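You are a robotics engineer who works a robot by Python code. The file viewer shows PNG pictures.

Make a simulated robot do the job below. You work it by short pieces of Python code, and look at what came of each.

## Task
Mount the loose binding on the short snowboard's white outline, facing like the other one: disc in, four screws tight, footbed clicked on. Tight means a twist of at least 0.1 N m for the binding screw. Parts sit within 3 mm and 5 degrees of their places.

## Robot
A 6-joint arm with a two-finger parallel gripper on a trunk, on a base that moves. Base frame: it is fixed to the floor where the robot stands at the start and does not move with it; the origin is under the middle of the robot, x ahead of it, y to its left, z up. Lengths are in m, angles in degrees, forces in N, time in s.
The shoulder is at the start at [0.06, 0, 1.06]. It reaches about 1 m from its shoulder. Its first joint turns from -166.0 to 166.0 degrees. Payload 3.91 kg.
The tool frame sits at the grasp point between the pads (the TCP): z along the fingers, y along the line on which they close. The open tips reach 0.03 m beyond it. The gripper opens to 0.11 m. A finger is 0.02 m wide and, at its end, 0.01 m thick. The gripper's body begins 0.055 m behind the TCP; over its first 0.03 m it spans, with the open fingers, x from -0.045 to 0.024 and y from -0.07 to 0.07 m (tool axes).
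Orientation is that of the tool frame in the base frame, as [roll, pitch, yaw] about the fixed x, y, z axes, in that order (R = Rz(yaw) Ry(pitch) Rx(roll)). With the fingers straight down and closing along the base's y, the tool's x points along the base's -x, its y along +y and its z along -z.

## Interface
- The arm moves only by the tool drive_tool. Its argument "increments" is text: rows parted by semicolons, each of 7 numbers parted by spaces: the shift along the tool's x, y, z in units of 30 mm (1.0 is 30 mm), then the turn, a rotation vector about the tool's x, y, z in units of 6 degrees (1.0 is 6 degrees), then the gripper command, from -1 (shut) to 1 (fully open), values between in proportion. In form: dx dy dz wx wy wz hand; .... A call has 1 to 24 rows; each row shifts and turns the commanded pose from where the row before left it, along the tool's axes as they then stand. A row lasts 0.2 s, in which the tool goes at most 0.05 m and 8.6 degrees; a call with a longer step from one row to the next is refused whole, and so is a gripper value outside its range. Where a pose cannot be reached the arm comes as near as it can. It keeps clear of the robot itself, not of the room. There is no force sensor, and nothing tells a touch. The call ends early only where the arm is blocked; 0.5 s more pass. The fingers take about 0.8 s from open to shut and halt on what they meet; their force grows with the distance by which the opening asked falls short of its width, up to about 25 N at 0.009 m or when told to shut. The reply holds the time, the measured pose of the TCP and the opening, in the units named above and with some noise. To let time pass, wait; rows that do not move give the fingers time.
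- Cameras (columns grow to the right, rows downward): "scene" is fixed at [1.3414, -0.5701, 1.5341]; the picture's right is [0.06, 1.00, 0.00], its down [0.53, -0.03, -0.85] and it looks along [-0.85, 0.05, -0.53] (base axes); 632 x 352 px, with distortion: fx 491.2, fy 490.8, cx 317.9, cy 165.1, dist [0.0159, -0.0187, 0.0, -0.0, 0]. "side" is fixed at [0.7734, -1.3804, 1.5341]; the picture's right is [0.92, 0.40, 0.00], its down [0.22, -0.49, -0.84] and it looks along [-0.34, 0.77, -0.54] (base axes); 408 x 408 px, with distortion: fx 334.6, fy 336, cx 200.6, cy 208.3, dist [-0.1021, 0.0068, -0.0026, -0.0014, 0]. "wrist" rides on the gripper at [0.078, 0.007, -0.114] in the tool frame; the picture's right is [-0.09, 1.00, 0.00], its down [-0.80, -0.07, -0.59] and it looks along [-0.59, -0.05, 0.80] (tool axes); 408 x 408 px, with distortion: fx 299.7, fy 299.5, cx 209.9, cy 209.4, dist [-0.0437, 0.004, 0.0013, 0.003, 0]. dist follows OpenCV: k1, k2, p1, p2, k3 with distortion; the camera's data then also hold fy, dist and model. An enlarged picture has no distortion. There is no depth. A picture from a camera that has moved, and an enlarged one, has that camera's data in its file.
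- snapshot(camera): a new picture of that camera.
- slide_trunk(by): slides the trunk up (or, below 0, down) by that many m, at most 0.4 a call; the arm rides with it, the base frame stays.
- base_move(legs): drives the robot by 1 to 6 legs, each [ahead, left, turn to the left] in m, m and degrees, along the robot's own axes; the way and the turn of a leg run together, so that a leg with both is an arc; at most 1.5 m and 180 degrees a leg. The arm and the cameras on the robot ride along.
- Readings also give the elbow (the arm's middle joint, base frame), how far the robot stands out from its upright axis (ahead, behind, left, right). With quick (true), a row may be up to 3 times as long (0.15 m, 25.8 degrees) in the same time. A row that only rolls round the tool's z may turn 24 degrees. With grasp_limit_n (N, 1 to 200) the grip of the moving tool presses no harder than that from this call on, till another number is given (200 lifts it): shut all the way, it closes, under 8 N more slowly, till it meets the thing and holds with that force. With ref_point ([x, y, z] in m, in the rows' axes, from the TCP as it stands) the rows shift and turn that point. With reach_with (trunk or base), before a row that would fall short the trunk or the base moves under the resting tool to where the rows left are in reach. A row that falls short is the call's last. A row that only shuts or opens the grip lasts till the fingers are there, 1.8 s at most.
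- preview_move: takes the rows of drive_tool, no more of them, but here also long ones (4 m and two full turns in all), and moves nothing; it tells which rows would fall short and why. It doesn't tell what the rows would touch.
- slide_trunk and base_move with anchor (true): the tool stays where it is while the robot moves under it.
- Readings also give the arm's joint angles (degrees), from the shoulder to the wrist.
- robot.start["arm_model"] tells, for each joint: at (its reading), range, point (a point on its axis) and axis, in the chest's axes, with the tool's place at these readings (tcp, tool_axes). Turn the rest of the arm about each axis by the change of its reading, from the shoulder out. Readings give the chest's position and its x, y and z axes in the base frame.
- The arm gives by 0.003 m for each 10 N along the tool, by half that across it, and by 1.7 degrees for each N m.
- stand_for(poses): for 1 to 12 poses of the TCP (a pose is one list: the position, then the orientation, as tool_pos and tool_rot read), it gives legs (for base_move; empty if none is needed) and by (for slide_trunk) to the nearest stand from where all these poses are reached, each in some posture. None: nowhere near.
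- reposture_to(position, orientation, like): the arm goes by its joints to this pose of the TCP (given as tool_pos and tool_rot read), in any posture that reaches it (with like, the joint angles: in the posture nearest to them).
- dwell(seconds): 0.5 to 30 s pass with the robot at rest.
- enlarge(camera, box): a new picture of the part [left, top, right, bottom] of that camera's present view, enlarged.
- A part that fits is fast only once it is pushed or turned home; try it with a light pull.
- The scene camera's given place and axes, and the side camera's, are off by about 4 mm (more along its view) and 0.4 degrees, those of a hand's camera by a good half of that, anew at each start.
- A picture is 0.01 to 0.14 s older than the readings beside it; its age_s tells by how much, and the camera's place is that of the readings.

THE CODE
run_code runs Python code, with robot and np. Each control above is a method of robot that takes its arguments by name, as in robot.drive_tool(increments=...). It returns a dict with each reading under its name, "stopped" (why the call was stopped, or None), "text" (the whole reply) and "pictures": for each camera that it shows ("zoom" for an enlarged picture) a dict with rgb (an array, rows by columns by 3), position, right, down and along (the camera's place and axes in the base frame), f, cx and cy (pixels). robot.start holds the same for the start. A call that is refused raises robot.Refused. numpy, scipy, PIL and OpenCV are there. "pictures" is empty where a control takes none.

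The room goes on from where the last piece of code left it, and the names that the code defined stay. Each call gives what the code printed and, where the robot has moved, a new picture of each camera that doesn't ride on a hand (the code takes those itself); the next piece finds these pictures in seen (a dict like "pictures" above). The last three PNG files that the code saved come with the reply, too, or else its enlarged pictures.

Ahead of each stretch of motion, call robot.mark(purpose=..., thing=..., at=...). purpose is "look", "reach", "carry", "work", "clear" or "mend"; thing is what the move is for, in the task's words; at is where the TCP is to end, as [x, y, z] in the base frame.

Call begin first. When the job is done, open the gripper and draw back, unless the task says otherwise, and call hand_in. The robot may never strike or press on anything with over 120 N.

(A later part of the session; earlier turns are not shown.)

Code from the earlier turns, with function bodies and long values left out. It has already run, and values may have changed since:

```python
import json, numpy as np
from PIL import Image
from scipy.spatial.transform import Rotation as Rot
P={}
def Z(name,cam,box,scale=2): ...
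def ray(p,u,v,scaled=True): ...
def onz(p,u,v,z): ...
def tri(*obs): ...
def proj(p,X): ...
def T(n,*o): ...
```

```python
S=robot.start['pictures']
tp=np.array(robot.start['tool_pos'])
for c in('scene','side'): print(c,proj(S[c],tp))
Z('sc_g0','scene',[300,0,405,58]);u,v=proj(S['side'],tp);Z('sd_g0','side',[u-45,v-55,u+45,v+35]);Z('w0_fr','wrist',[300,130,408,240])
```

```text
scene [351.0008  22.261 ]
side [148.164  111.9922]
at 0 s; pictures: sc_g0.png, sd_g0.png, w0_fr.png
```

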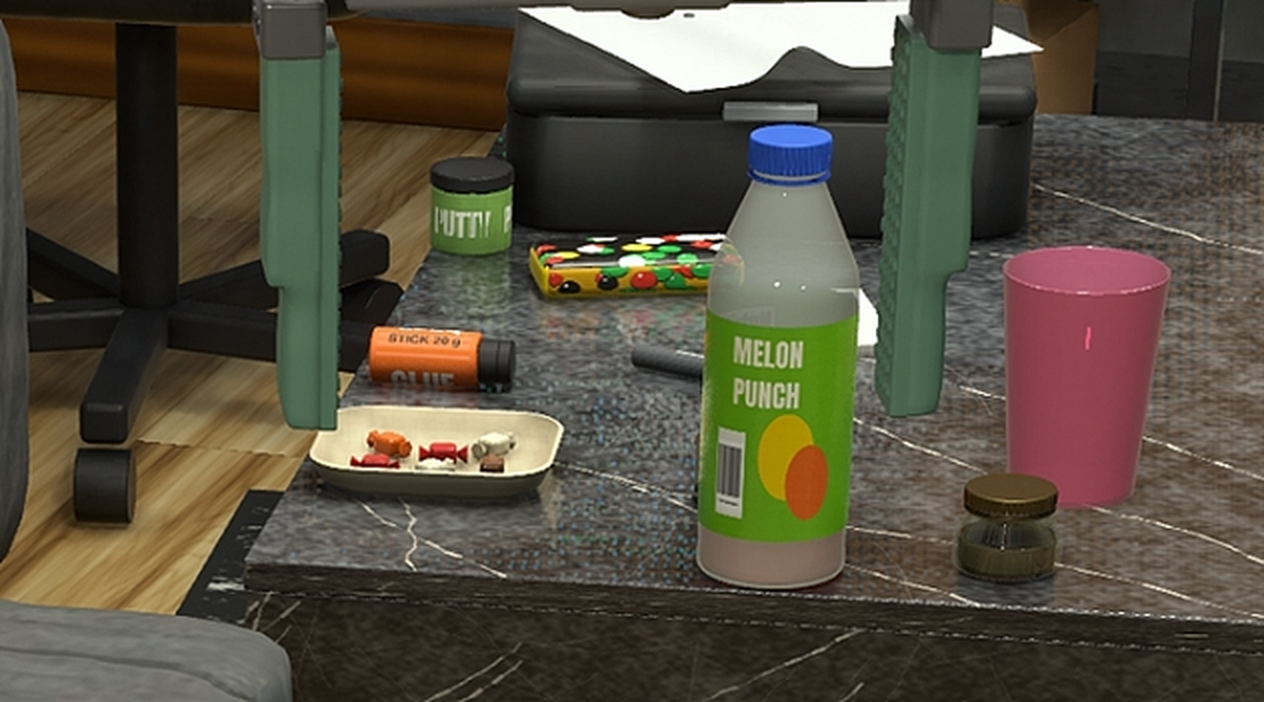

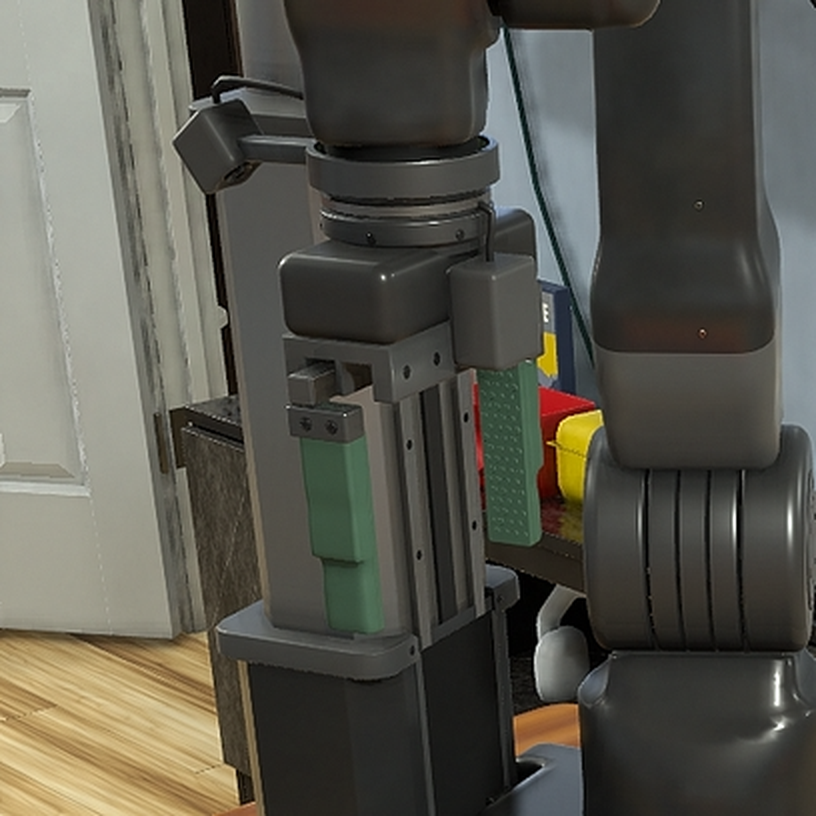

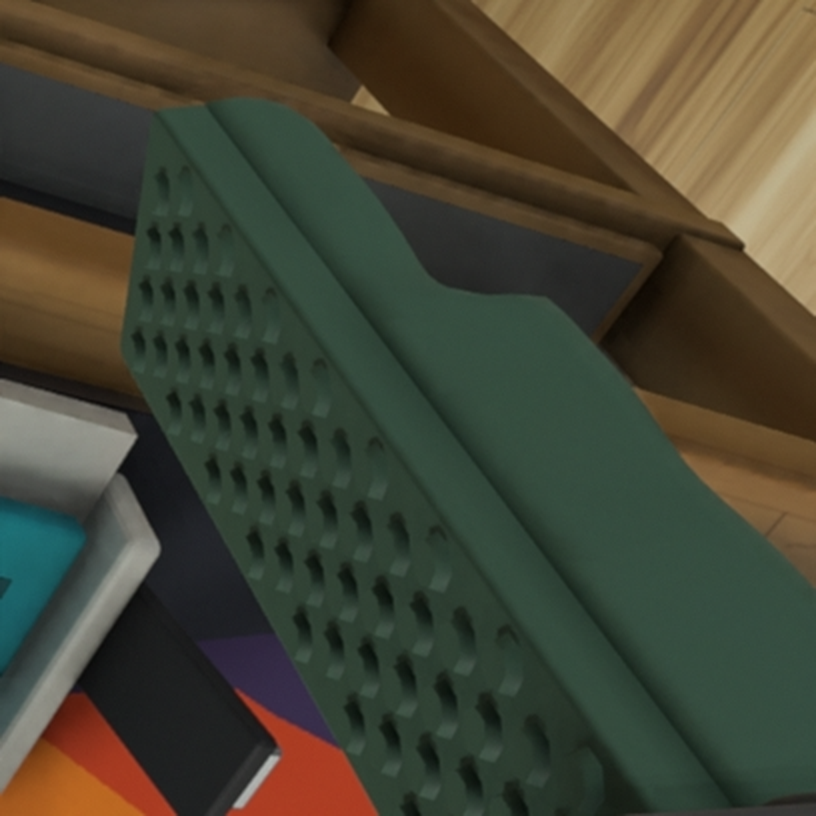

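```python
from scipy.optimize import least_squares
def Rof(rpy): return Rot.from_euler('xyz',rpy,degrees=True).as_matrix()
STATE={'pos':np.array(robot.start['tool_pos']),'R':Rof(robot.start['tool_rot']),'open':0.1099}
for n,p in P.items():
    p['cam']='scene' if n.startswith('sc') else 'side' if n.startswith('sd') else 'wrist'
    p['tpos']=STATE['pos'].copy(); p['tR']=STATE['R'].copy(); p['stop']=0
    p['pos0']=np.array(p['position']); p['R0']=np.array([p['right'],p['down'],p['along']]).T
CORR={c:np.zeros(6) for c in('scene','side','wrist')}
def campose(p,c=None):
    c=CORR[p['cam']] if c is None else c
    U,_,Vt=np.linalg.svd(p['R0']); R0=U@Vt
    return p['pos0']+R0@c[:3], R0@Rot.from_rotvec(c[3:6]).as_matrix()
def applycorr():
    for p in P.values():
        o,R=campose(p); p['position']=o; p['right'],p['down'],p['along']=R.T
OBS=[]  # (pic,u,v,id,sigma)
def ob(i,*o,s=1.5):
    for p,u,v in o: OBS.append((p,u,v,i,s))
ob('i0',('sc_out',609,279),('sd_out',315,355),('w0_out',284,430),s=1);ob('i1',('sc_out',764,309),('sd_out',412,302),('w0_out',436,470),s=1)
ob('i2',('sc_out',687,401),('sd_out',484,357),('w0_out',433,588),s=1);ob('i3',('sc_out',529,370),('sd_out',386,413),('w0_out',288,552),s=1)
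ob('g1',('sc_out',250,639),('sd_out',544,617),('w0_out',258,785))
ob('g2',('sc_scr',626,75),('sd_scr',108,286))
ob('t1',('sc_out',1108,444),('sd_out',680,213),('w0_out',778,630),s=3)
ob('t2',('sc_out',838,298),('sd_out',429,271),('w0_out',491,452),s=3)
for k,(a,b) in enumerate([((251,186),(231,397)),((457,235),(314,339)),((668,284),(394,283)),((883,333),(471,228))]): ob('s%d'%k,('sc_scr',*a),('sd_scr',*b),s=2.5)
for k,(a,b) in enumerate([((175,145),(137,433)),((1026,343),(469,201)),((977,471),(554,245)),((106,263),(224,483))]): ob('k%d'%k,('sc_scr',*a),('sd_scr',*b),s=2)
for k,(a,b) in enumerate([((511,233),(289,437)),((725,253),(387,329)),((613,438),(531,414)),((393,414),(434,528))]): ob('d%d'%k,('sc_disc',*a),('sd_disc',*b),s=1)
ob('gt',('sc_drv',429,66),('sd_drv',290,113),s=1);ob('gh',('sc_drv',576,487),('sd_drv',394,507),s=2)
ob('yt',('sc_drv',230,295),('sd_drv',507,411),s=1);ob('yh',('sc_drv',372,640),('sd_drv',566,720),s=2)
ob('b2a',('sc_b2',299,260),('sd_b2',90,601));ob('b2b',('sc_b2',164,577),('sd_b2',326,733));ob('b2c',('sc_b2',1077,498),('sd_b2',369,443))
ob('b1a',('sc_b1',342,541),('sd_b1',418,595));ob('b1b',('sc_b1',341,567),('sd_b1',418,616))
ob('b1c',('sc_b1',833,235),('sd_b1',233,306),s=50)
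TOOLOBS=[('sc_g0',336,429,(-0.01,-0.055,0.03),4),('sc_g0',891,415,(-0.01,0.055,0.03),4),('sd_g0',489,540,(0.01,0.055,0.03),3),('sd_g0',530,546,(-0.01,0.055,0.03),3),
('w0_fl',566,95,(0.01,-0.055,0.03),8),('w0_fl',637,315,(-0.01,-0.055,0.03),8),('w0_fr',152,113,(0.01,0.055,0.03),8),('w0_fr',121,352,(-0.01,0.055,0.03),8)]
OBS=[o for o in OBS if o[3]!='b1c']
SAMEZ=[['i0','i1','i2','i3','t1','t2'],['s0','s1','s2','s3'],['k0','k1','k2','k3'],['b2a','b2b','b2c'],['gh','yh'],['g1','g2']]
def pj(p,o,R,X):
    c=R.T@(X-o); s=p.get('scale',1)
    return (np.array([p['f']*c[0]/c[2]+p['cx'],p['f']*c[1]/c[2]+p['cy']])+0.5)*s-0.5
PTS={}
def bundle(verbose=True):
    ids=sorted({o[3] for o in OBS}); cams=['scene','side','wrist']
    stops=sorted({P[o[0]]['stop'] for o in OBS+TOOLOBS})
    X0=[]
    for i in ids:
        X0.append(PTS[i] if i in PTS else tri(*[(o[0],o[1],o[2]) for o in OBS if o[3]==i])[0])
    x0=np.concatenate([np.concatenate([CORR[c] for c in cams]),np.zeros(6*len(stops)),np.ravel(X0)])
    n0=18+6*len(stops); ix={i:k for k,i in enumerate(ids)}
    names=sorted({o[0] for o in OBS+TOOLOBS})
    def res(x,det=False):
        C={c:x[6*k:6*k+6] for k,c in enumerate(cams)}; D={s:x[18+6*k:24+6*k] for k,s in enumerate(stops)}; X=x[n0:].reshape(-1,3)
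        DR={s:Rot.from_rotvec(D[s][3:]).as_matrix() for s in stops}
        cp={}
        for n in names:
            p=P[n]; o,R=campose(p,C[p['cam']])
            if p['cam']=='wrist':
                d=D[p['stop']]; o=p['tpos']+d[:3]+DR[p['stop']]@(o-p['tpos']); R=DR[p['stop']]@R
            cp[n]=(o,R)
        r=[];dd=[]
        for n,u,v,i,s in OBS:
            e=pj(P[n],*cp[n],X[ix[i]])-(u,v); r+=list(e/s); dd.append((n,i,e))
        for n,u,v,t,s in TOOLOBS:
            p=P[n]; d=D[p['stop']]; e=pj(p,*cp[n],p['tpos']+d[:3]+DR[p['stop']]@p['tR']@np.array(t))-(u,v); r+=list(e/s); dd.append((n,t,e))
        for g in SAMEZ:
            g=[i for i in g if i in ix]; z=np.array([X[ix[i],2] for i in g]); r+=list((z-z.mean())/0.0002)
        for c in cams:
            sg=np.array([.004,.004,.007,.007,.007,.007]) if c!='wrist' else np.array([.0023,.0023,.004,.004,.004,.004])
            r+=list(C[c]/sg)
        for s in stops: r+=list(D[s]/np.array([.0003]*3+[.001]*3))
        return dd if det else np.array(r)
    sol=least_squares(res,x0,x_scale=1e-3,loss='soft_l1',f_scale=2)
    for k,c in enumerate(cams): CORR[c]=sol.x[6*k:6*k+6]
    for i in ids: PTS[i]=sol.x[n0:].reshape(-1,3)[ix[i]]
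    applycorr()
    if verbose:
        print('cost',sol.cost,len(sol.fun))
        for c in cams: print(c,CORR[c][:3]*1000,np.degrees(CORR[c][3:]))
        for k,s in enumerate(stops): d=sol.x[18+6*k:24+6*k]; print('stop',s,d[:3]*1000,np.degrees(d[3:]))
        for n,i,e in res(sol.x,True):
            if np.abs(e).max()>2.5: print(n,i,e.round(1))
    return sol
sol=bundle()
for i in PTS: print(i,PTS[i])
```

```text
cost 10.710171670372151 191
scene [ 1.8904 -1.6419 10.2868] [-0.0279 -0.0826  0.1679]
side [ 0.0909  2.7314 -0.0532] [-0.0549 -0.2872 -0.0182]
wrist [-0.3696 -1.4701  3.6579] [-0.0011 -0.2106  0.0473]
stop 0 [ 0.0134 -0.0044  0.0126] [-0.0108 -0.0011 -0.0109]
sd_out t1 [-2.7  0.3]
sc_g0 (-0.01, -0.055, 0.03) [4.5 1. ]
sc_g0 (-0.01, 0.055, 0.03) [-4.9  0.6]
w0_fl (0.01, -0.055, 0.03) [ 0.9 -5.8]
w0_fl (-0.01, -0.055, 0.03) [5.9 4. ]
w0_fr (0.01, 0.055, 0.03) [-0.9 -6. ]
w0_fr (-0.01, 0.055, 0.03) [-5.   7.3]
b1a [ 0.5296 -0.4312  0.8583]
b1b [ 0.5303 -0.4313  0.8486]
b2a [ 0.6839 -0.3858  0.8577]
b2b [ 0.79   -0.4415  0.8577]
b2c [ 0.7813 -0.2001  0.8576]
d0 [ 0.6839 -0.7126  0.8593]
d1 [ 0.6979 -0.6761  0.8669]
d2 [ 0.7352 -0.6905  0.8671]
d3 [ 0.7212 -0.727   0.8593]
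g1 [ 0.4002 -0.7839  0.8395]
g2 [ 0.5476 -0.5104  0.8395]
gh [ 0.4145 -1.0674  0.9099]
gt [ 0.4147 -1.0686  1.0661]
i0 [ 0.2771 -0.7161  0.8488]
i1 [ 0.2925 -0.6791  0.8488]
i2 [ 0.3292 -0.6944  0.8488]
i3 [ 0.314  -0.7314  0.8488]
k0 [ 0.5792 -0.5886  0.8565]
k1 [ 0.6359 -0.4522  0.8566]
k2 [ 0.6633 -0.4635  0.8566]
k3 [ 0.6066 -0.6     0.8565]
s0 [ 0.6003 -0.5759  0.8656]
s1 [ 0.6141 -0.5427  0.8656]
s2 [ 0.6278 -0.5095  0.8656]
s3 [ 0.6413 -0.4762  0.8656]
t1 [ 0.3529 -0.5989  0.8488]
t2 [ 0.2888 -0.6621  0.8488]
yh [ 0.4933 -1.0999  0.9099]
yt [ 0.4957 -1.1006  1.0359]
at 0 s; pictures: none, as the robot has not moved
```

```python
TOOLOBS=[(n,u,v,(t[0],np.sign(t[1])*0.0557,t[2]),s) for n,u,v,t,s in TOOLOBS]
sol=bundle()
I=np.array([PTS['i%d'%k] for k in range(4)]); C0=I.mean(0)
eu=(I[2]+I[3]-I[0]-I[1]); ev=(I[1]+I[2]-I[0]-I[3]); th=(np.arctan2(eu[1],eu[0])+np.arctan2(-ev[0],ev[1]))/2
print('C0',C0,np.degrees(th),np.linalg.norm(eu)/2,np.linalg.norm(ev)/2)
a,b,c=PTS['b2a'],PTS['b2b'],PTS['b2c']
bx=(c-a)/np.linalg.norm(c-a); by=(b-a)/np.linalg.norm(b-a); print('binding L,W',np.linalg.norm(c-a),np.linalg.norm(b-a),np.degrees(np.arctan2(bx[1],bx[0])),np.degrees(np.arctan2(by[1],by[0])))
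BC=(b+c)/2; bth=np.arctan2(bx[1],bx[0]); BR=Rot.from_euler('z',bth).as_matrix(); B0=BC.copy(); B0[2]=BC[2]-0.010
print('BC',BC)
def TB(n,*o):
    X,e=tri(*o); print(n,(BR.T@(X-B0)*1000).round(1),e)
TB('plate bot',('sc_b2',164,603),('sd_b2',326,753))
TB('wallA toe top',('sc_b2',371,201),('sd_b2',111,535))
TB('wallA heel top',('sc_b2',1010,402),('sd_b2',349,415))
TB('wallB toe top',('sc_b2',231,545),('sd_b2',366,675))
TB('wallB toe bot',('sc_b2',214,643),('sd_b2',361,742))
TB('strapA1 top a',('sc_b2',452,36),('sd_b2',106,405));TB('strapA1 top b',('sc_b2',564,62),('sd_b2',155,390))
TB('strapA2 top a',('sc_b2',845,52),('sd_b2',243,285));TB('strapA2 top b',('sc_b2',967,82),('sd_b2',287,268))
TB('strapB1 top a',('sc_b2',301,502),('sd_b2',478,582));TB('strapB1 top b',('sc_b2',365,520),('sd_b2',499,570))
TB('strapB2 top a',('sc_b2',749,599),('sd_b2',645,452));TB('strapB2 top b',('sc_b2',821,620),('sd_b2',663,442))
TB('strapB1 bot a',('sc_b2',299,620),('sd_b2',414,679))
TB('hb bottom',('sc_b2h',441,405),('sd_b2',372,399))
TB('hb stripe',('sc_b2h',791,177),('sd_b2',554,146));TB('hb stripe2',('sc_b2h',837,200),('sd_b2',594,134))
TB('hb top',('sc_b2h',925,105),('sd_b2',660,62))
def zc(p,pts,z):
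    Q=np.array([onz(p,u,v,z) for u,v in pts]); A=np.c_[2*Q[:,:2],np.ones(len(Q))]; s=np.linalg.lstsq(A,(Q[:,:2]**2).sum(1),rcond=None)[0]
    r=np.sqrt(s[2]+s[0]**2+s[1]**2); return np.r_[s[:2],z],r,(np.linalg.norm(Q[:,:2]-s[:2],axis=1)-r).std()
print(zc('sc_b2',[(440,520),(600,394),(817,575),(480,425),(730,437),(790,500),(460,595)],BC[2]))
print(zc('sd_b2',[(238,560),(320,517),(400,535),(450,575),(260,600),(330,637),(380,644)],BC[2]))
for dz in(.004,.005,.006,.010): print(dz,zc('sc_b2',[(466,535),(600,431),(783,590),(510,452),(720,478)],BC[2]-dz))
D=np.array([PTS['d%d'%k] for k in range(4)]); DC=D.mean(0); dx=D[2]+D[3]-D[0]-D[1]; dy=D[1]+D[2]-D[0]-D[3]; dn=np.cross(dx,dy); dn/=np.linalg.norm(dn)
print('disc',DC,dn,np.linalg.norm(dx)/2,np.linalg.norm(dy)/2,np.degrees(np.arctan2(dx[1],dx[0])),np.degrees(np.arccos(dn[2])))
def onplane(p,u,v,X,n):
    o,d=ray(p,u,v); return o+d*((X-o)@n)/(d@n)
print([round(np.linalg.norm(onplane('sc_disc',u,v,DC,dn)-DC)*1000,1) for u,v in[(271,410),(660,127),(850,250),(450,559),(420,204)]])
print([round(np.linalg.norm(onplane('sd_disc',u,v,DC,dn)-DC)*1000,1) for u,v in[(207,420),(400,267),(617,440),(420,598)]])
print('hole d',np.linalg.norm(onplane('sd_disc',419,528,DC,dn)-onplane('sd_disc',450,528,DC,dn)))
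F=[T('fb',('sc_fb',415,40),('sd_fb',72,366)),T('fb',('sc_fb',1023,189),('sd_fb',396,133)),T('fb',('sc_fb',887,527),('sd_fb',735,284)),T('fb',('sc_fb',222,343),('sd_fb',416,548))]
print([np.linalg.norm(F[k]-F[k-1]) for k in range(4)])
T('fb bot',('sc_fb',227,376),('sd_fb',416,576));T('fb foot',('sc_fb',341,407),('sd_fb',476,526));T('fb bot2',('sc_fb',884,561),('sd_fb',729,316))
T('rail top',('sc_fb',429,657),('sd_fb',745,552));T('rail bot',('sc_fb',429,681),('sd_fb',744,573))
```

```text
cost 8.014348282152287 191
scene [ 1.4498 -1.1502  7.7583] [-0.0322 -0.0719  0.1834]
side [ 0.2472  3.0782 -2.5481] [-0.0646 -0.2729 -0.0094]
wrist [-0.5663 -1.2865  1.8941] [-0.0266 -0.1455  0.0681]
stop 0 [0.0071 0.0021 0.0123] [-0.0075 -0.0031 -0.0088]
sd_out t1 [-2.5  0.2]
w0_fl (0.01, np.float64(-0.0557), 0.03) [-0.1 -4.4]
w0_fl (-0.01, np.float64(-0.0557), 0.03) [4.1 2.9]
w0_fr (0.01, np.float64(0.0557), 0.03) [-0.  -4.9]
w0_fr (-0.01, np.float64(0.0557), 0.03) [-3.9  5.5]
C0 [ 0.3036 -0.7059  0.8483] -22.533561848418902 0.03996449311292279 0.040089801246126565
binding L,W 0.21015791190069985 0.12004221403104706 62.316722729072815 -27.70799537079611
BC [ 0.7871 -0.3208  0.8572]
plate bot [-104.4  -61.2    1. ] [0.4, 0.4]
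wallA toe top [-88.   66.4  34.2] [0.2, 0.2]
wallA heel top [83.6 62.2 33.3] [0.7, 0.7]
wallB toe top [-88.2 -62.2  33. ] [0.4, 0.4]
wallB toe bot [-88.8 -67.5   1.9] [0.4, 0.4]
strapA1 top a [-75.2  87.7  84.3] [1.7, 1.7]
strapA1 top b [-44.7  86.   84. ] [0.9, 0.9]
strapA2 top a [ 25.   94.5 107.8] [0.6, 0.6]
strapA2 top b [ 55.5  93.1 108.2] [0.7, 0.7]
strapB1 top a [-67.3 -86.6  84.1] [0.2, 0.2]
strapB1 top b [-52.4 -86.3  83.8] [0.8, 0.8]
strapB2 top a [ 32.9 -93.7 108.5] [0.1, 0.1]
strapB2 top b [ 47.9 -93.1 107.7] [0.6, 0.6]
strapB1 bot a [-67.2 -72.1  26.9] [0.4, 0.4]
hb bottom [87.6 54.5 43.3] [0.1, 0.1]
hb stripe [141.5  26.7 168.3] [0.2, 0.2]
hb stripe2 [149.3  14.  176.2] [0.1, 0.1]
hb top [155.9  -1.3 216.5] [2.2, 2.2]
(array([ 0.7872, -0.3214,  0.8572]), np.float64(0.04804261152811757), np.float64(0.0006070880735670394))
(array([ 0.7868, -0.3227,  0.8572]), np.float64(0.04801431691181354), np.float64(0.001189841038643885))
0.004 (array([ 0.7886, -0.3218,  0.8532]), np.float64(0.03998874319153636), np.float64(0.00034845595419985017))
0.005 (array([ 0.7878, -0.3214,  0.8522]), np.float64(0.04004774427796054), np.float64(0.0003489700808821947))
0.006 (array([ 0.787 , -0.3211,  0.8512]), np.float64(0.04010674536437102), np.float64(0.0003494842075645628))
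0.01 (array([ 0.7838, -0.3196,  0.8472]), np.float64(0.04034274971006003), np.float64(0.0003515407142938274))
disc [ 0.7107 -0.7023  0.8628] [-0.0714 -0.1791  0.9812] 0.04005831170689407 0.03999556356472455 -21.12421168607434 11.115846463002564
[np.float64(47.0), np.float64(46.8), np.float64(47.4), np.float64(47.0), np.float64(46.9)]
[np.float64(47.0), np.float64(46.8), np.float64(47.0), np.float64(47.0)]
hole d 0.0069598089079722985
fb [ 0.6205 -0.5949  0.8581] [0.0, 0.0]
fb [ 0.6829 -0.4476  0.8583] [0.2, 0.2]
fb [ 0.7883 -0.4926  0.8667] [0.3, 0.3]
fb [ 0.7253 -0.6391  0.8661] [0.1, 0.1]
[np.float64(0.11403199654260747), np.float64(0.16001902052557973), np.float64(0.11495461345598394), np.float64(0.15949433673537278)]
fb bot [ 0.7265 -0.6386  0.8563] [0.1, 0.1]
fb foot [ 0.7375 -0.6123  0.856 ] [0.3, 0.3]
fb bot2 [ 0.7886 -0.4931  0.8556] [0.6, 0.6]
rail top [ 0.8056 -0.5925  0.8548] [0.1, 0.1]
rail bot [ 0.8065 -0.5929  0.8479] [0.1, 0.1]
at 0 s; pictures: none, as the robot has not moved
```

```python
TH=th; RB=Rot.from_euler('z',TH).as_matrix()   # bench frame (u,v,z) -> base
def uv(X): return RB.T@np.array(X,float)
def xy(U): return RB@np.array(U,float)
for n,pts in (('sd_out',[(0,290),(290,141),(590,0)]),('sc_out',[(445,0),(850,83),(1263,160)]),('w0_out',[(430,0),(815,120)])):
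    print(n,[uv(onz(n,a,b,0.839)) for a,b in pts])
print('C0',uv(C0),'BC',uv(BC),'disc',uv(DC),'mounted',uv(PTS['b1b']),'gt',uv(PTS['gt']),'gh',uv(PTS['gh']))
print([uv(PTS['s%d'%k]) for k in range(4)]);print([uv(PTS['k%d'%k]) for k in range(4)]);print([uv(f) for f in F])
p=P['sd_g0']
def ontool(p,u,v,ax,val):
    p=P[p]; X=onplane(p,u,v,p['tpos']+p['tR'][:,ax]*val,p['tR'][:,ax]); return (p['tR'].T@(X-p['tpos'])*1000).round(1)
for a,b in[(497,368),(541,355),(535,256),(495,272)]: print('box',ontool('sd_g0',a,b,0,-0.045))
for a,b in[(286,335),(385,347),(385,402),(280,262),(283,325),(395,335),(287,405),(350,412),(350,440)]: print('front',ontool('sd_g0',a,b,1,-0.06),ontool('sd_g0',a,b,1,-0.07))
for a,b in[(173,145),(208,195),(255,170),(240,100)]: print('cam',ontool('sd_g0',a,b,1,-0.005))
Z('w0_base','wrist',[180,0,408,228]);Z('sd_g1','side',[115,55,183,123]);Z('sc_left','scene',[0,0,316,352])
```

```text
sd_out [array([ 0.4168, -0.6085,  0.839 ]), array([ 0.4143, -0.4854,  0.839 ]), array([ 0.4185, -0.3456,  0.839 ])]
sc_out [array([ 0.4126, -0.6647,  0.839 ]), array([ 0.4174, -0.547 ,  0.839 ]), array([ 0.4187, -0.4346,  0.839 ])]
w0_out [array([ 0.4055, -0.523 ,  0.839 ]), array([ 0.4063, -0.4298,  0.839 ])]
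C0 [ 0.5509 -0.5357  0.8483] BC [0.8499 0.0053 0.8572] disc [ 0.9256 -0.3763  0.8628] mounted [ 0.656  -0.1949  0.8481] gt [ 0.7935 -0.8292  1.0661] gh [ 0.7929 -0.8281  0.9097]
[array([ 0.7762, -0.3019,  0.8652]), array([ 0.7763, -0.266 ,  0.8652]), array([ 0.7762, -0.2299,  0.8651]), array([ 0.776 , -0.1939,  0.8652])]
[array([ 0.7617, -0.3218,  0.8561]), array([ 0.7618, -0.1738,  0.8562]), array([ 0.7914, -0.1737,  0.8561]), array([ 0.7914, -0.3218,  0.8561])]
[array([ 0.8011, -0.3117,  0.8581]), array([ 0.8023, -0.1517,  0.8583]), array([ 0.9169, -0.1529,  0.8667]), array([ 0.9148, -0.3123,  0.8661])]
box [-45.  -18.3 -61. ]
box [-45.   14.2 -58.3]
box [-45.   14.5 -94. ]
box [-45.  -14.8 -94.3]
front [ 17.3 -60.  -76.3] [ 10.3 -70.  -79.1]
front [-24.5 -60.  -76. ] [-31.  -70.  -78.9]
front [-22.3 -60.  -56.5] [-28.8 -70.  -59.6]
front [  16.4  -60.  -101.6] [   9.4  -70.  -104.2]
front [ 18.1 -60.  -79.7] [ 11.1 -70.  -82.5]
front [-29.1 -60.  -80.6] [-35.6 -70.  -83.4]
front [ 20.3 -60.  -51. ] [ 13.3 -70.  -54.2]
front [ -6.8 -60.  -51.3] [-13.6 -70.  -54.5]
front [ -5.6 -60.  -41.1] [-12.4 -70.  -44.4]
cam [  97.3   -5.  -126. ]
cam [  84.1   -5.  -109.2]
cam [  61.5   -5.  -119.7]
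cam [  64.7   -5.  -143.9]
at 0 s; pictures: w0_base.png, sd_g1.png, sc_left.png
```

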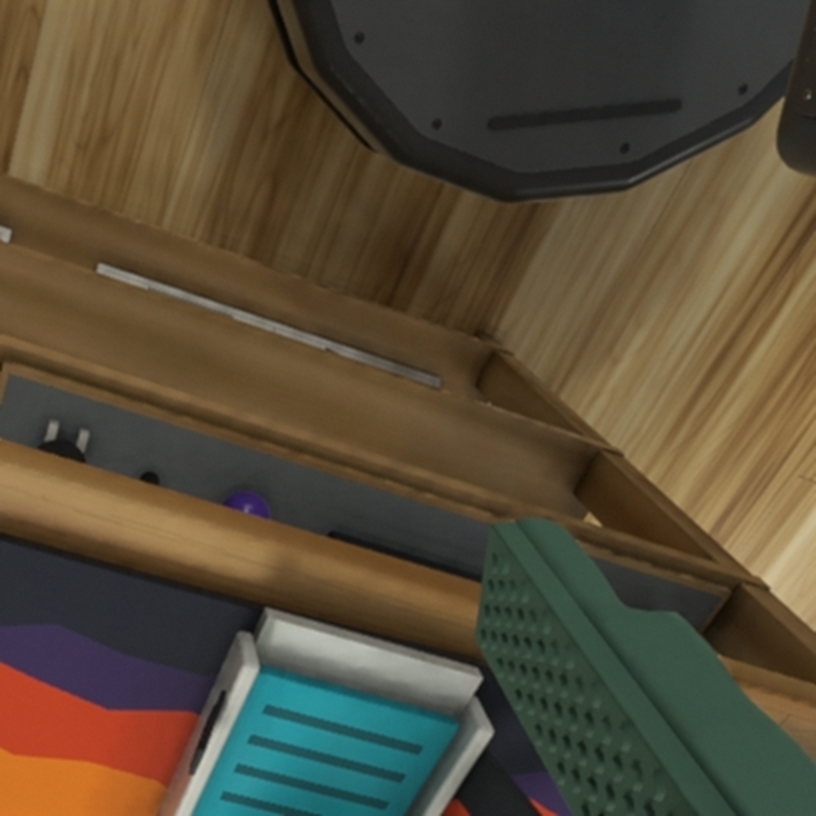

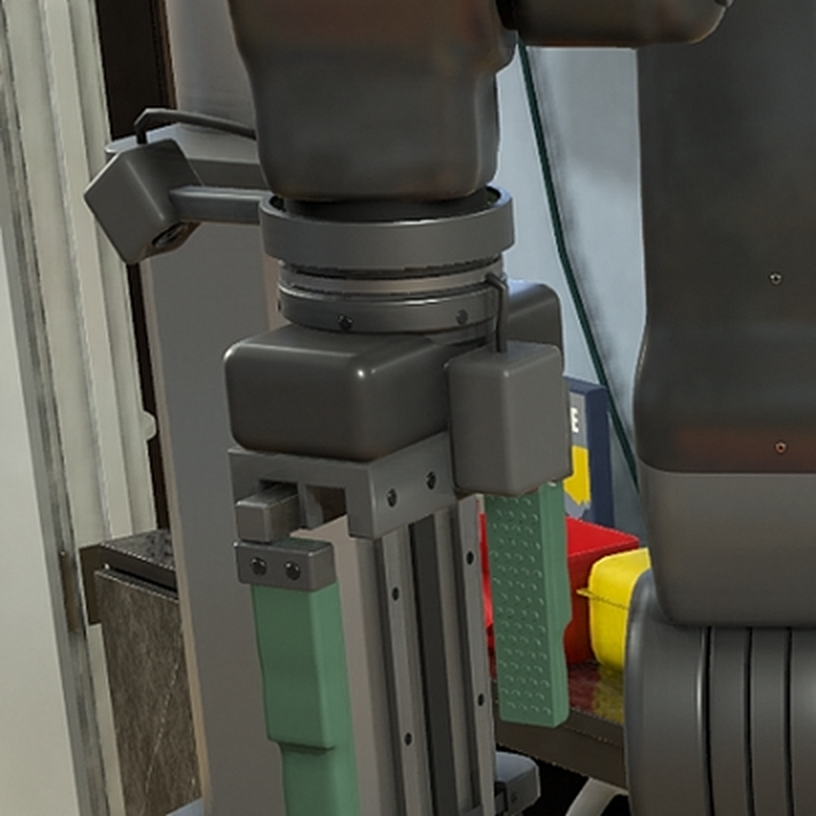

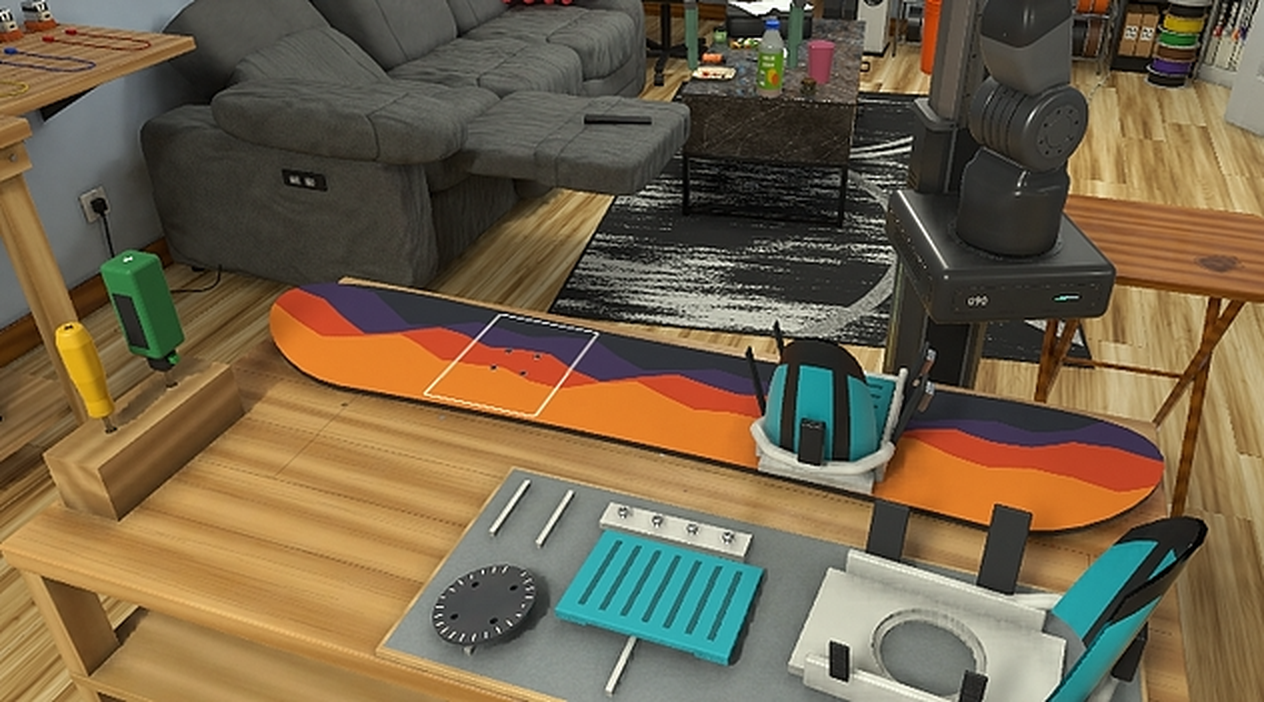

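```python
AM=robot.start['arm_model']; JI=[0,1,3,4,5,6]
def fk(q):
    # q: 7 joint readings (deg) -> tcp,R, joint points in chest axes
    Rm=np.eye(3); t=np.zeros(3); pts=[]
    for j in JI:
        a=np.array(AM['axis'][j]); a/=np.linalg.norm(a); p=np.array(AM['point'][j])
        pts.append(Rm@p+t)
        Rj=Rot.from_rotvec(a*np.radians(q[j]-AM['at'][j])).as_matrix()
        t=t+Rm@(p-Rj@p); Rm=Rm@Rj
    return Rm@np.array(AM['tcp'])+t, Rm@np.array(AM['tool_axes']).T, pts
def ik(pos,R,chest,head,q0):
    Rc=Rot.from_euler('z',head).as_matrix(); p=Rc.T@(np.array(pos)-chest); Rt=Rc.T@R
    def f(x):
        q=np.zeros(7); q[JI]=x; a,b,_=fk(q); return np.r_[(a-p)*1000,Rot.from_matrix(b.T@Rt).as_rotvec()*300]
    lo=np.array([AM['range'][j][0] for j in JI]);hi=np.array([AM['range'][j][1] for j in JI])
    s=least_squares(f,np.clip(np.array(q0)[JI],lo+.1,hi-.1),bounds=(lo,hi)); q=np.zeros(7); q[JI]=s.x
    return q,np.linalg.norm(s.fun)
def Rdown(psi):
    # fingers down, tool x at yaw psi (deg) in the bench frame
    c,s=np.cos(np.radians(psi)),np.sin(np.radians(psi)); x=np.array([c,s,0]); z=np.array([0,0,-1.]); return RB@np.array([x,np.cross(z,x),z]).T
q0=robot.start['joint angles']
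for sv in(-0.40,-0.43,-0.46):
  for sz in (1.06,1.12):
    chest=xy([0.113,sv,sz]); print('stand',sv,sz)
    for n,U,psi in[('bind',[0.786,0.0,0.89],-95),('bindup',[0.786,0.0,0.97],-95),('place',[0.54,-0.472,0.89],180),('disc',[0.9256,-0.376,0.887],-90),('discup',[0.9256,-0.376,0.95],-90),('discpl',[0.551,-0.536,0.89],-90),('fb',[0.86,-0.232,0.89],-90),('drv',[0.793,-0.829,1.03],180),('drvup',[0.793,-0.829,1.11],180),('drvwork',[0.551,-0.536,1.05],180)]:
        Rt=Rdown(psi); az=np.degrees(np.arctan2(U[1]-sv,U[0]-0.173))
        q,e=ik(xy(U),Rt,chest,TH,[-az,30,0,80,0,70,(az-(psi-180)+180)%360-180]); print('  ',n,q.round(0),round(e,1))
```

```text
stand -0.4 1.06
   bind [-38.  72.   0.  33.   0.  75. -47.] 0.0
   bindup [-38.  67.   0.  30.   0.  83. -47.] 0.0
   place [  1.  38.   0. 111.   0.  31.  -1.] 0.0
   disc [ -7.  76.   0.  25.   0.  79. -83.] 0.0
   discup [ -7.  73.   0.  22.   0.  85. -83.] 0.0
   discpl [  11.   40.    0.  106.    0.   34. -101.] 0.0
   fb [-19.  69.   0.  41.   0.  70. -71.] 0.0
   drv [ 30.  71.   0.  14.   0.  95. -30.] 0.0
   drvup [ 30.  70.   0.   2.   0. 107. -30.] 4.7
   drvwork [ 11.  21.   0.  99.   0.  60. -11.] 0.0
stand -0.4 1.12
   bind [-38.  77.   0.  33.   0.  70. -47.] 0.0
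   bindup [-38.  71.   0.  33.   0.  76. -47.] 0.0
   place [  1.  47.   0. 111.   0.  22.  -1.] 0.0
   disc [ -7.  81.   0.  25.   0.  74. -83.] 0.0
   discup [ -7.  76.   0.  25.   0.  79. -83.] 0.0
   discpl [  11.   49.    0.  106.    0.   25. -101.] 0.0
   fb [-19.  73.   0.  41.   0.  65. -71.] 0.0
   drv [ 30.  72.   0.  20.   0.  88. -30.] 0.0
   drvup [ 30.  70.   0.  11.   0.  98. -30.] 0.0
   drvwork [ 11.  27.   0. 103.   0.  50. -11.] 0.0
stand -0.43 1.06
   bind [-40.  75.   0.  27.   0.  78. -45.] 0.0
   bindup [-40.  71.   0.  23.   0.  86. -45.] 0.0
   place [ -3.  38.   0. 112.   0.  31.   3.] 0.0
   disc [ -9.  77.   0.  24.   0.  79. -81.] 0.0
   discup [ -9.  73.   0.  22.   0.  85. -81.] 0.0
   discpl [  6.  39.   0. 108.   0.  33. -96.] 0.0
   fb [-21.  70.   0.  39.   0.  72. -69.] 0.0
   drv [ 28.  66.   0.  22.   0.  91. -28.] 0.0
   drvup [ 28.  66.   0.  10.   0. 104. -28.] 0.0
   drvwork [  6.  20.   0. 100.   0.  60.  -6.] 0.0
stand -0.43 1.12
   bind [-40.  80.   0.  27.   0.  73. -45.] 0.0
   bindup [-40.  74.   0.  26.   0.  80. -45.] 0.0
   place [ -3.  47.   0. 112.   0.  21.   3.] 0.0
   disc [ -9.  81.   0.  24.   0.  75. -81.] 0.0
   discup [ -9.  76.   0.  24.   0.  80. -81.] 0.0
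   discpl [  6.  48.   0. 108.   0.  24. -96.] 0.0
   fb [-21.  74.   0.  39.   0.  67. -69.] 0.0
   drv [ 28.  69.   0.  27.   0.  84. -28.] 0.0
   drvup [ 28.  66.   0.  20.   0.  94. -28.] 0.0
   drvwork [  6.  26.   0. 104.   0.  49.  -6.] 0.0
stand -0.46 1.06
   bind [-42.  79.   0.  19.   0.  83. -43.] 0.0
   bindup [-42.  75.   0.  14.   0.  91. -43.] 0.0
   place [ -8.  38.   0. 112.   0.  30.   8.] 0.0
   disc [-11.  77.   0.  23.   0.  80. -79.] 0.0
   discup [-11.  74.   0.  20.   0.  86. -79.] 0.0
   discpl [  2.  39.   0. 109.   0.  32. -92.] 0.0
   fb [-23.  71.   0.  36.   0.  73. -67.] 0.0
   drv [ 26.  63.   0.  29.   0.  88. -26.] 0.0
   drvup [ 26.  62.   0.  19.   0.  99. -26.] 0.0
   drvwork [  2.  19.   0. 101.   0.  59.  -2.] 0.0
stand -0.46 1.12
   bind [-42.  83.   0.  19.   0.  78. -43.] 0.0
   bindup [-42.  78.   0.  18.   0.  84. -43.] 0.0
   place [ -8.  47.   0. 112.   0.  21.   8.] 0.0
   disc [-11.  82.   0.  23.   0.  75. -79.] 0.0
   discup [-11.  77.   0.  23.   0.  80. -79.] 0.0
   discpl [  2.  48.   0. 109.   0.  23. -92.] 0.0
   fb [-23.  76.   0.  36.   0.  68. -67.] 0.0
   drv [ 26.  66.   0.  33.   0.  81. -26.] 0.0
   drvup [ 26.  63.   0.  27.   0.  90. -26.] 0.0
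   drvwork [  2.  26.   0. 105.   0.  49.  -2.] 0.0
at 0 s; pictures: none, as the robot has not moved
```

```python
LAST={}
def upd(r):
    LAST.clear(); LAST.update(r); STATE['pos']=np.array(r['tool_pos']); STATE['R']=Rof(r['tool_rot']); STATE['open']=r['opening']; STATE['stop']=STATE.get('stop',0)+1
    return r
def show(r=None):
    r=r or LAST; R=RB.T@Rof(r['tool_rot'])
    print('t',r['clock'],'stopped',r.get('stopped'),'uv',uv(r['tool_pos']),'psi %.2f'%np.degrees(np.arctan2(R[1,0],R[0,0])),'z-axis',R[:,2],'open',r['opening'],'q',r['joint angles'])
tgt=xy([0.113,-0.448,0])
robot.mark(purpose='reach',thing='loose binding',at=list(xy([0.786,0.0,0.89])))
r=robot.base_move(legs=[[float(tgt[0]),float(tgt[1]),0]]); print(r['text'])
r=upd(robot.slide_trunk(by=0.06)); print(r['text'])
for k in range(4):
    s=robot.snapshot(camera='wrist'); print({a:b for a,b in s.items() if a not in('pictures','text')}, s['pictures']['wrist']['position'])
```

```text
clock: 2.8
tool_pos: [0.0905, -0.8666, 1.1987]
tool_rot: [179.8, 0.0, -179.9]
opening: 0.1099
joint angles: [68.0, 15.1, 0.0, 80.3, 0.0, 84.7, -68.0]
elbow: [0.0176, -0.5138, 1.4878]
trunk travel left (down, up): [-0.475, 0.065]
robot x, y, heading: [-0.0648, -0.4548, 0.2]
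stands out: [0.28, 0.28, 0.28, 0.482]
chest position: [-0.0658, -0.4549, 1.0599]
chest axes: [[1.0, 0.0015, 0.0002], [-0.0015, 1.0, 0.0007], [-0.0002, -0.0007, 1.0]]
clock: 4.1
tool_pos: [0.089, -0.8677, 1.2583]
tool_rot: [179.7, 0.0, -179.9]
opening: 0.1099
joint angles: [68.1, 15.2, 0.0, 80.4, 0.0, 84.6, -68.1]
elbow: [0.0184, -0.5125, 1.5499]
trunk travel left (down, up): [-0.535, 0.005]
robot x, y, heading: [-0.0648, -0.4548, 0.2]
stands out: [0.28, 0.28, 0.28, 0.483]
chest position: [-0.0659, -0.4557, 1.1193]
chest axes: [[1.0, 0.0016, 0.0001], [-0.0016, 1.0, 0.0011], [-0.0001, -0.0011, 1.0]]
{'stopped': None, 'taken': ''} [ 0.012  -0.8607  1.373 ]
{'stopped': None, 'taken': ''} [ 0.012  -0.8607  1.373 ]
{'stopped': None, 'taken': ''} [ 0.012  -0.8607  1.373 ]
{'stopped': None, 'taken': ''} [ 0.012  -0.8607  1.373 ]
at 4 s; pictures: scene, side
```

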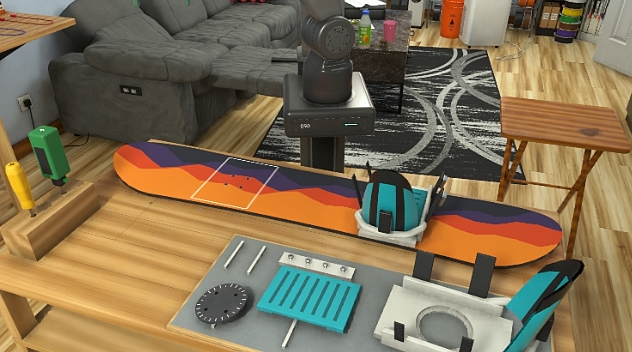

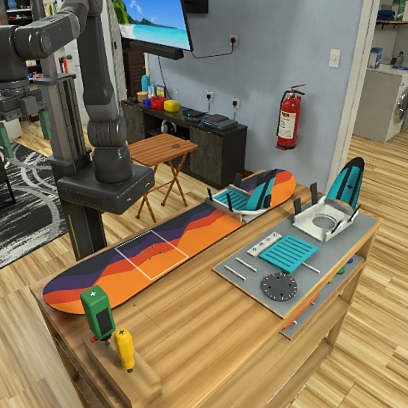

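```python
from scipy.interpolate import CubicSpline, PchipInterpolator
from scipy.spatial.transform import Slerp
PAIRS=[]
def camraw(p):
    U,_,Vt=np.linalg.svd(np.array([p['right'],p['down'],p['along']]).T); return np.array(p['position']),U@Vt
o,R=camraw(robot.start['pictures']['wrist']); PAIRS.append((np.array(robot.start['tool_pos']),Rof(robot.start['tool_rot']),o,R))
MOUNT={}
def mount():
    MOUNT['t']=np.mean([tR.T@(o-tp) for tp,tR,o,R in PAIRS],0); MOUNT['R']=Rot.from_matrix([tR.T@R for tp,tR,o,R in PAIRS]).mean().as_matrix()
def sense():
    s=robot.snapshot(camera='wrist')['pictures']['wrist']; o,R=camraw(s)
    PAIRS.append((np.array(LAST['tool_pos']),Rof(LAST['tool_rot']),o,R)); mount()
    STATE['R']=R@MOUNT['R'].T; STATE['pos']=o-STATE['R']@MOUNT['t']; STATE['cam']=(o,R); STATE['snap']=s
    return s
def reg(name,p,cam,scale):
    p['scale']=scale; p['cam']=cam; p['tpos']=STATE['pos'].copy(); p['tR']=STATE['R'].copy(); p['stop']=STATE['stop']; p['open']=STATE['open']; p['wcam']=STATE.get('cam')
    p['pos0']=np.array(p['position']); p['R0']=np.array([p['right'],p['down'],p['along']]).T
    o,R=campose(p); p['position']=o; p['right'],p['down'],p['along']=R.T; P[name]=p
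def Z(name,cam,box,scale=2,save=True):
    p=robot.enlarge(camera=cam,box=[int(round(b)) for b in box])['pictures']['zoom']; reg(name,p,cam,scale)
    im=Image.fromarray(p['rgb']); im=im.resize((im.width*scale,im.height*scale),Image.LANCZOS); p['big']=np.array(im)
    if save: im.save(name+'.png')
    return p
def W(name,save=True):
    p=dict(robot.snapshot(camera='wrist')['pictures']['wrist']); reg(name,p,'wrist',2)
    im=Image.fromarray(p['rgb']).resize((816,816),Image.LANCZOS); p['big']=np.array(im)
    if save: im.save(name+'.png')
    return p
FULL={}
for c in('scene','side'):
    p=dict(robot.start['pictures'][c]); reg('full_'+c,p,c,1)
def ZA(name,cam,X,half,scale=2,save=True):
    if cam=='wrist':
        W('_w',False); u,v=proj('_w',X)/2; Wd,H=408,408
    else:
        u,v=proj('full_'+cam,X); Wd,H=(632,352) if cam=='scene' else (408,408)
    hw=half; hh=half*H/Wd
    u=np.clip(u,hw,Wd-hw); v=np.clip(v,hh,H-hh)
    return Z(name,cam,[u-hw,v-hh,u+hw,v+hh],scale,save)
sense(); print(MOUNT['t'],[ (tR.T@(o-tp)) for tp,tR,o,R in PAIRS])
W('w1')
```

```text
[ 0.0774  0.0074 -0.1142] [array([ 0.0779,  0.007 , -0.1138]), array([ 0.077 ,  0.0077, -0.1147])]
at 4 s; pictures: w1.png
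```

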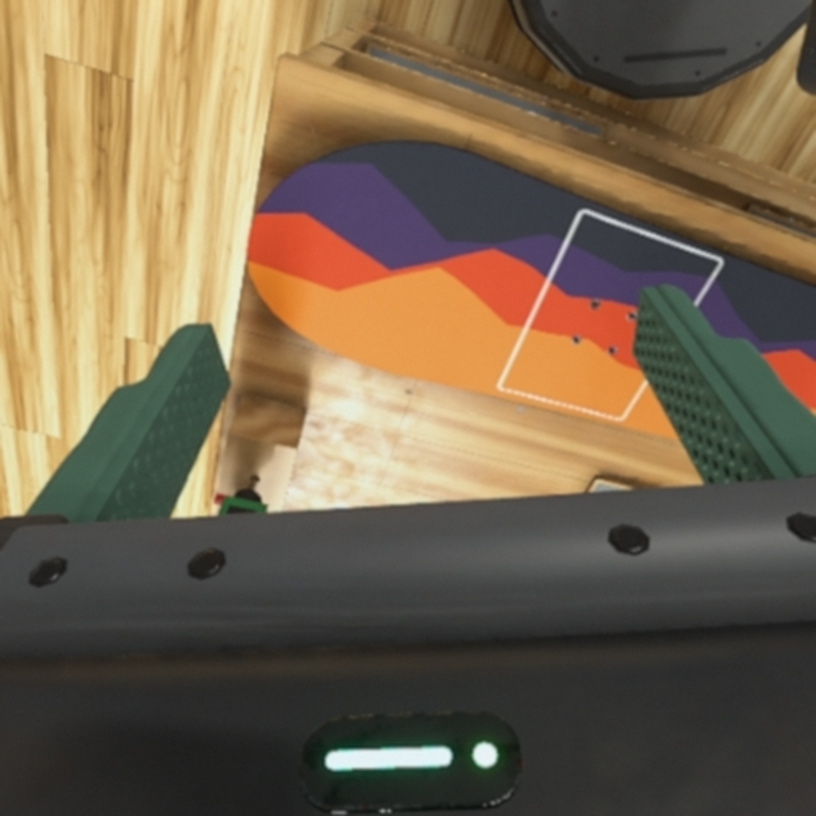

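```python
Z('w1_out','wrist',[235,95,365,225]); Z('w1_drv','wrist',[90,180,210,300])
for k in range(4): print(proj('w1_out',PTS['i%d'%k]))
print(proj('w1_out',PTS['g1']),proj('w1_drv',PTS['gh']))
```

```text
[389.5354 365.9825]
[505.7097 401.1696]
[443.9894 507.7922]
[331.5198 475.5634]
[159.8059 689.9651] [263.7693 407.9235]
at 4 s; pictures: w1_out.png, w1_drv.png
```

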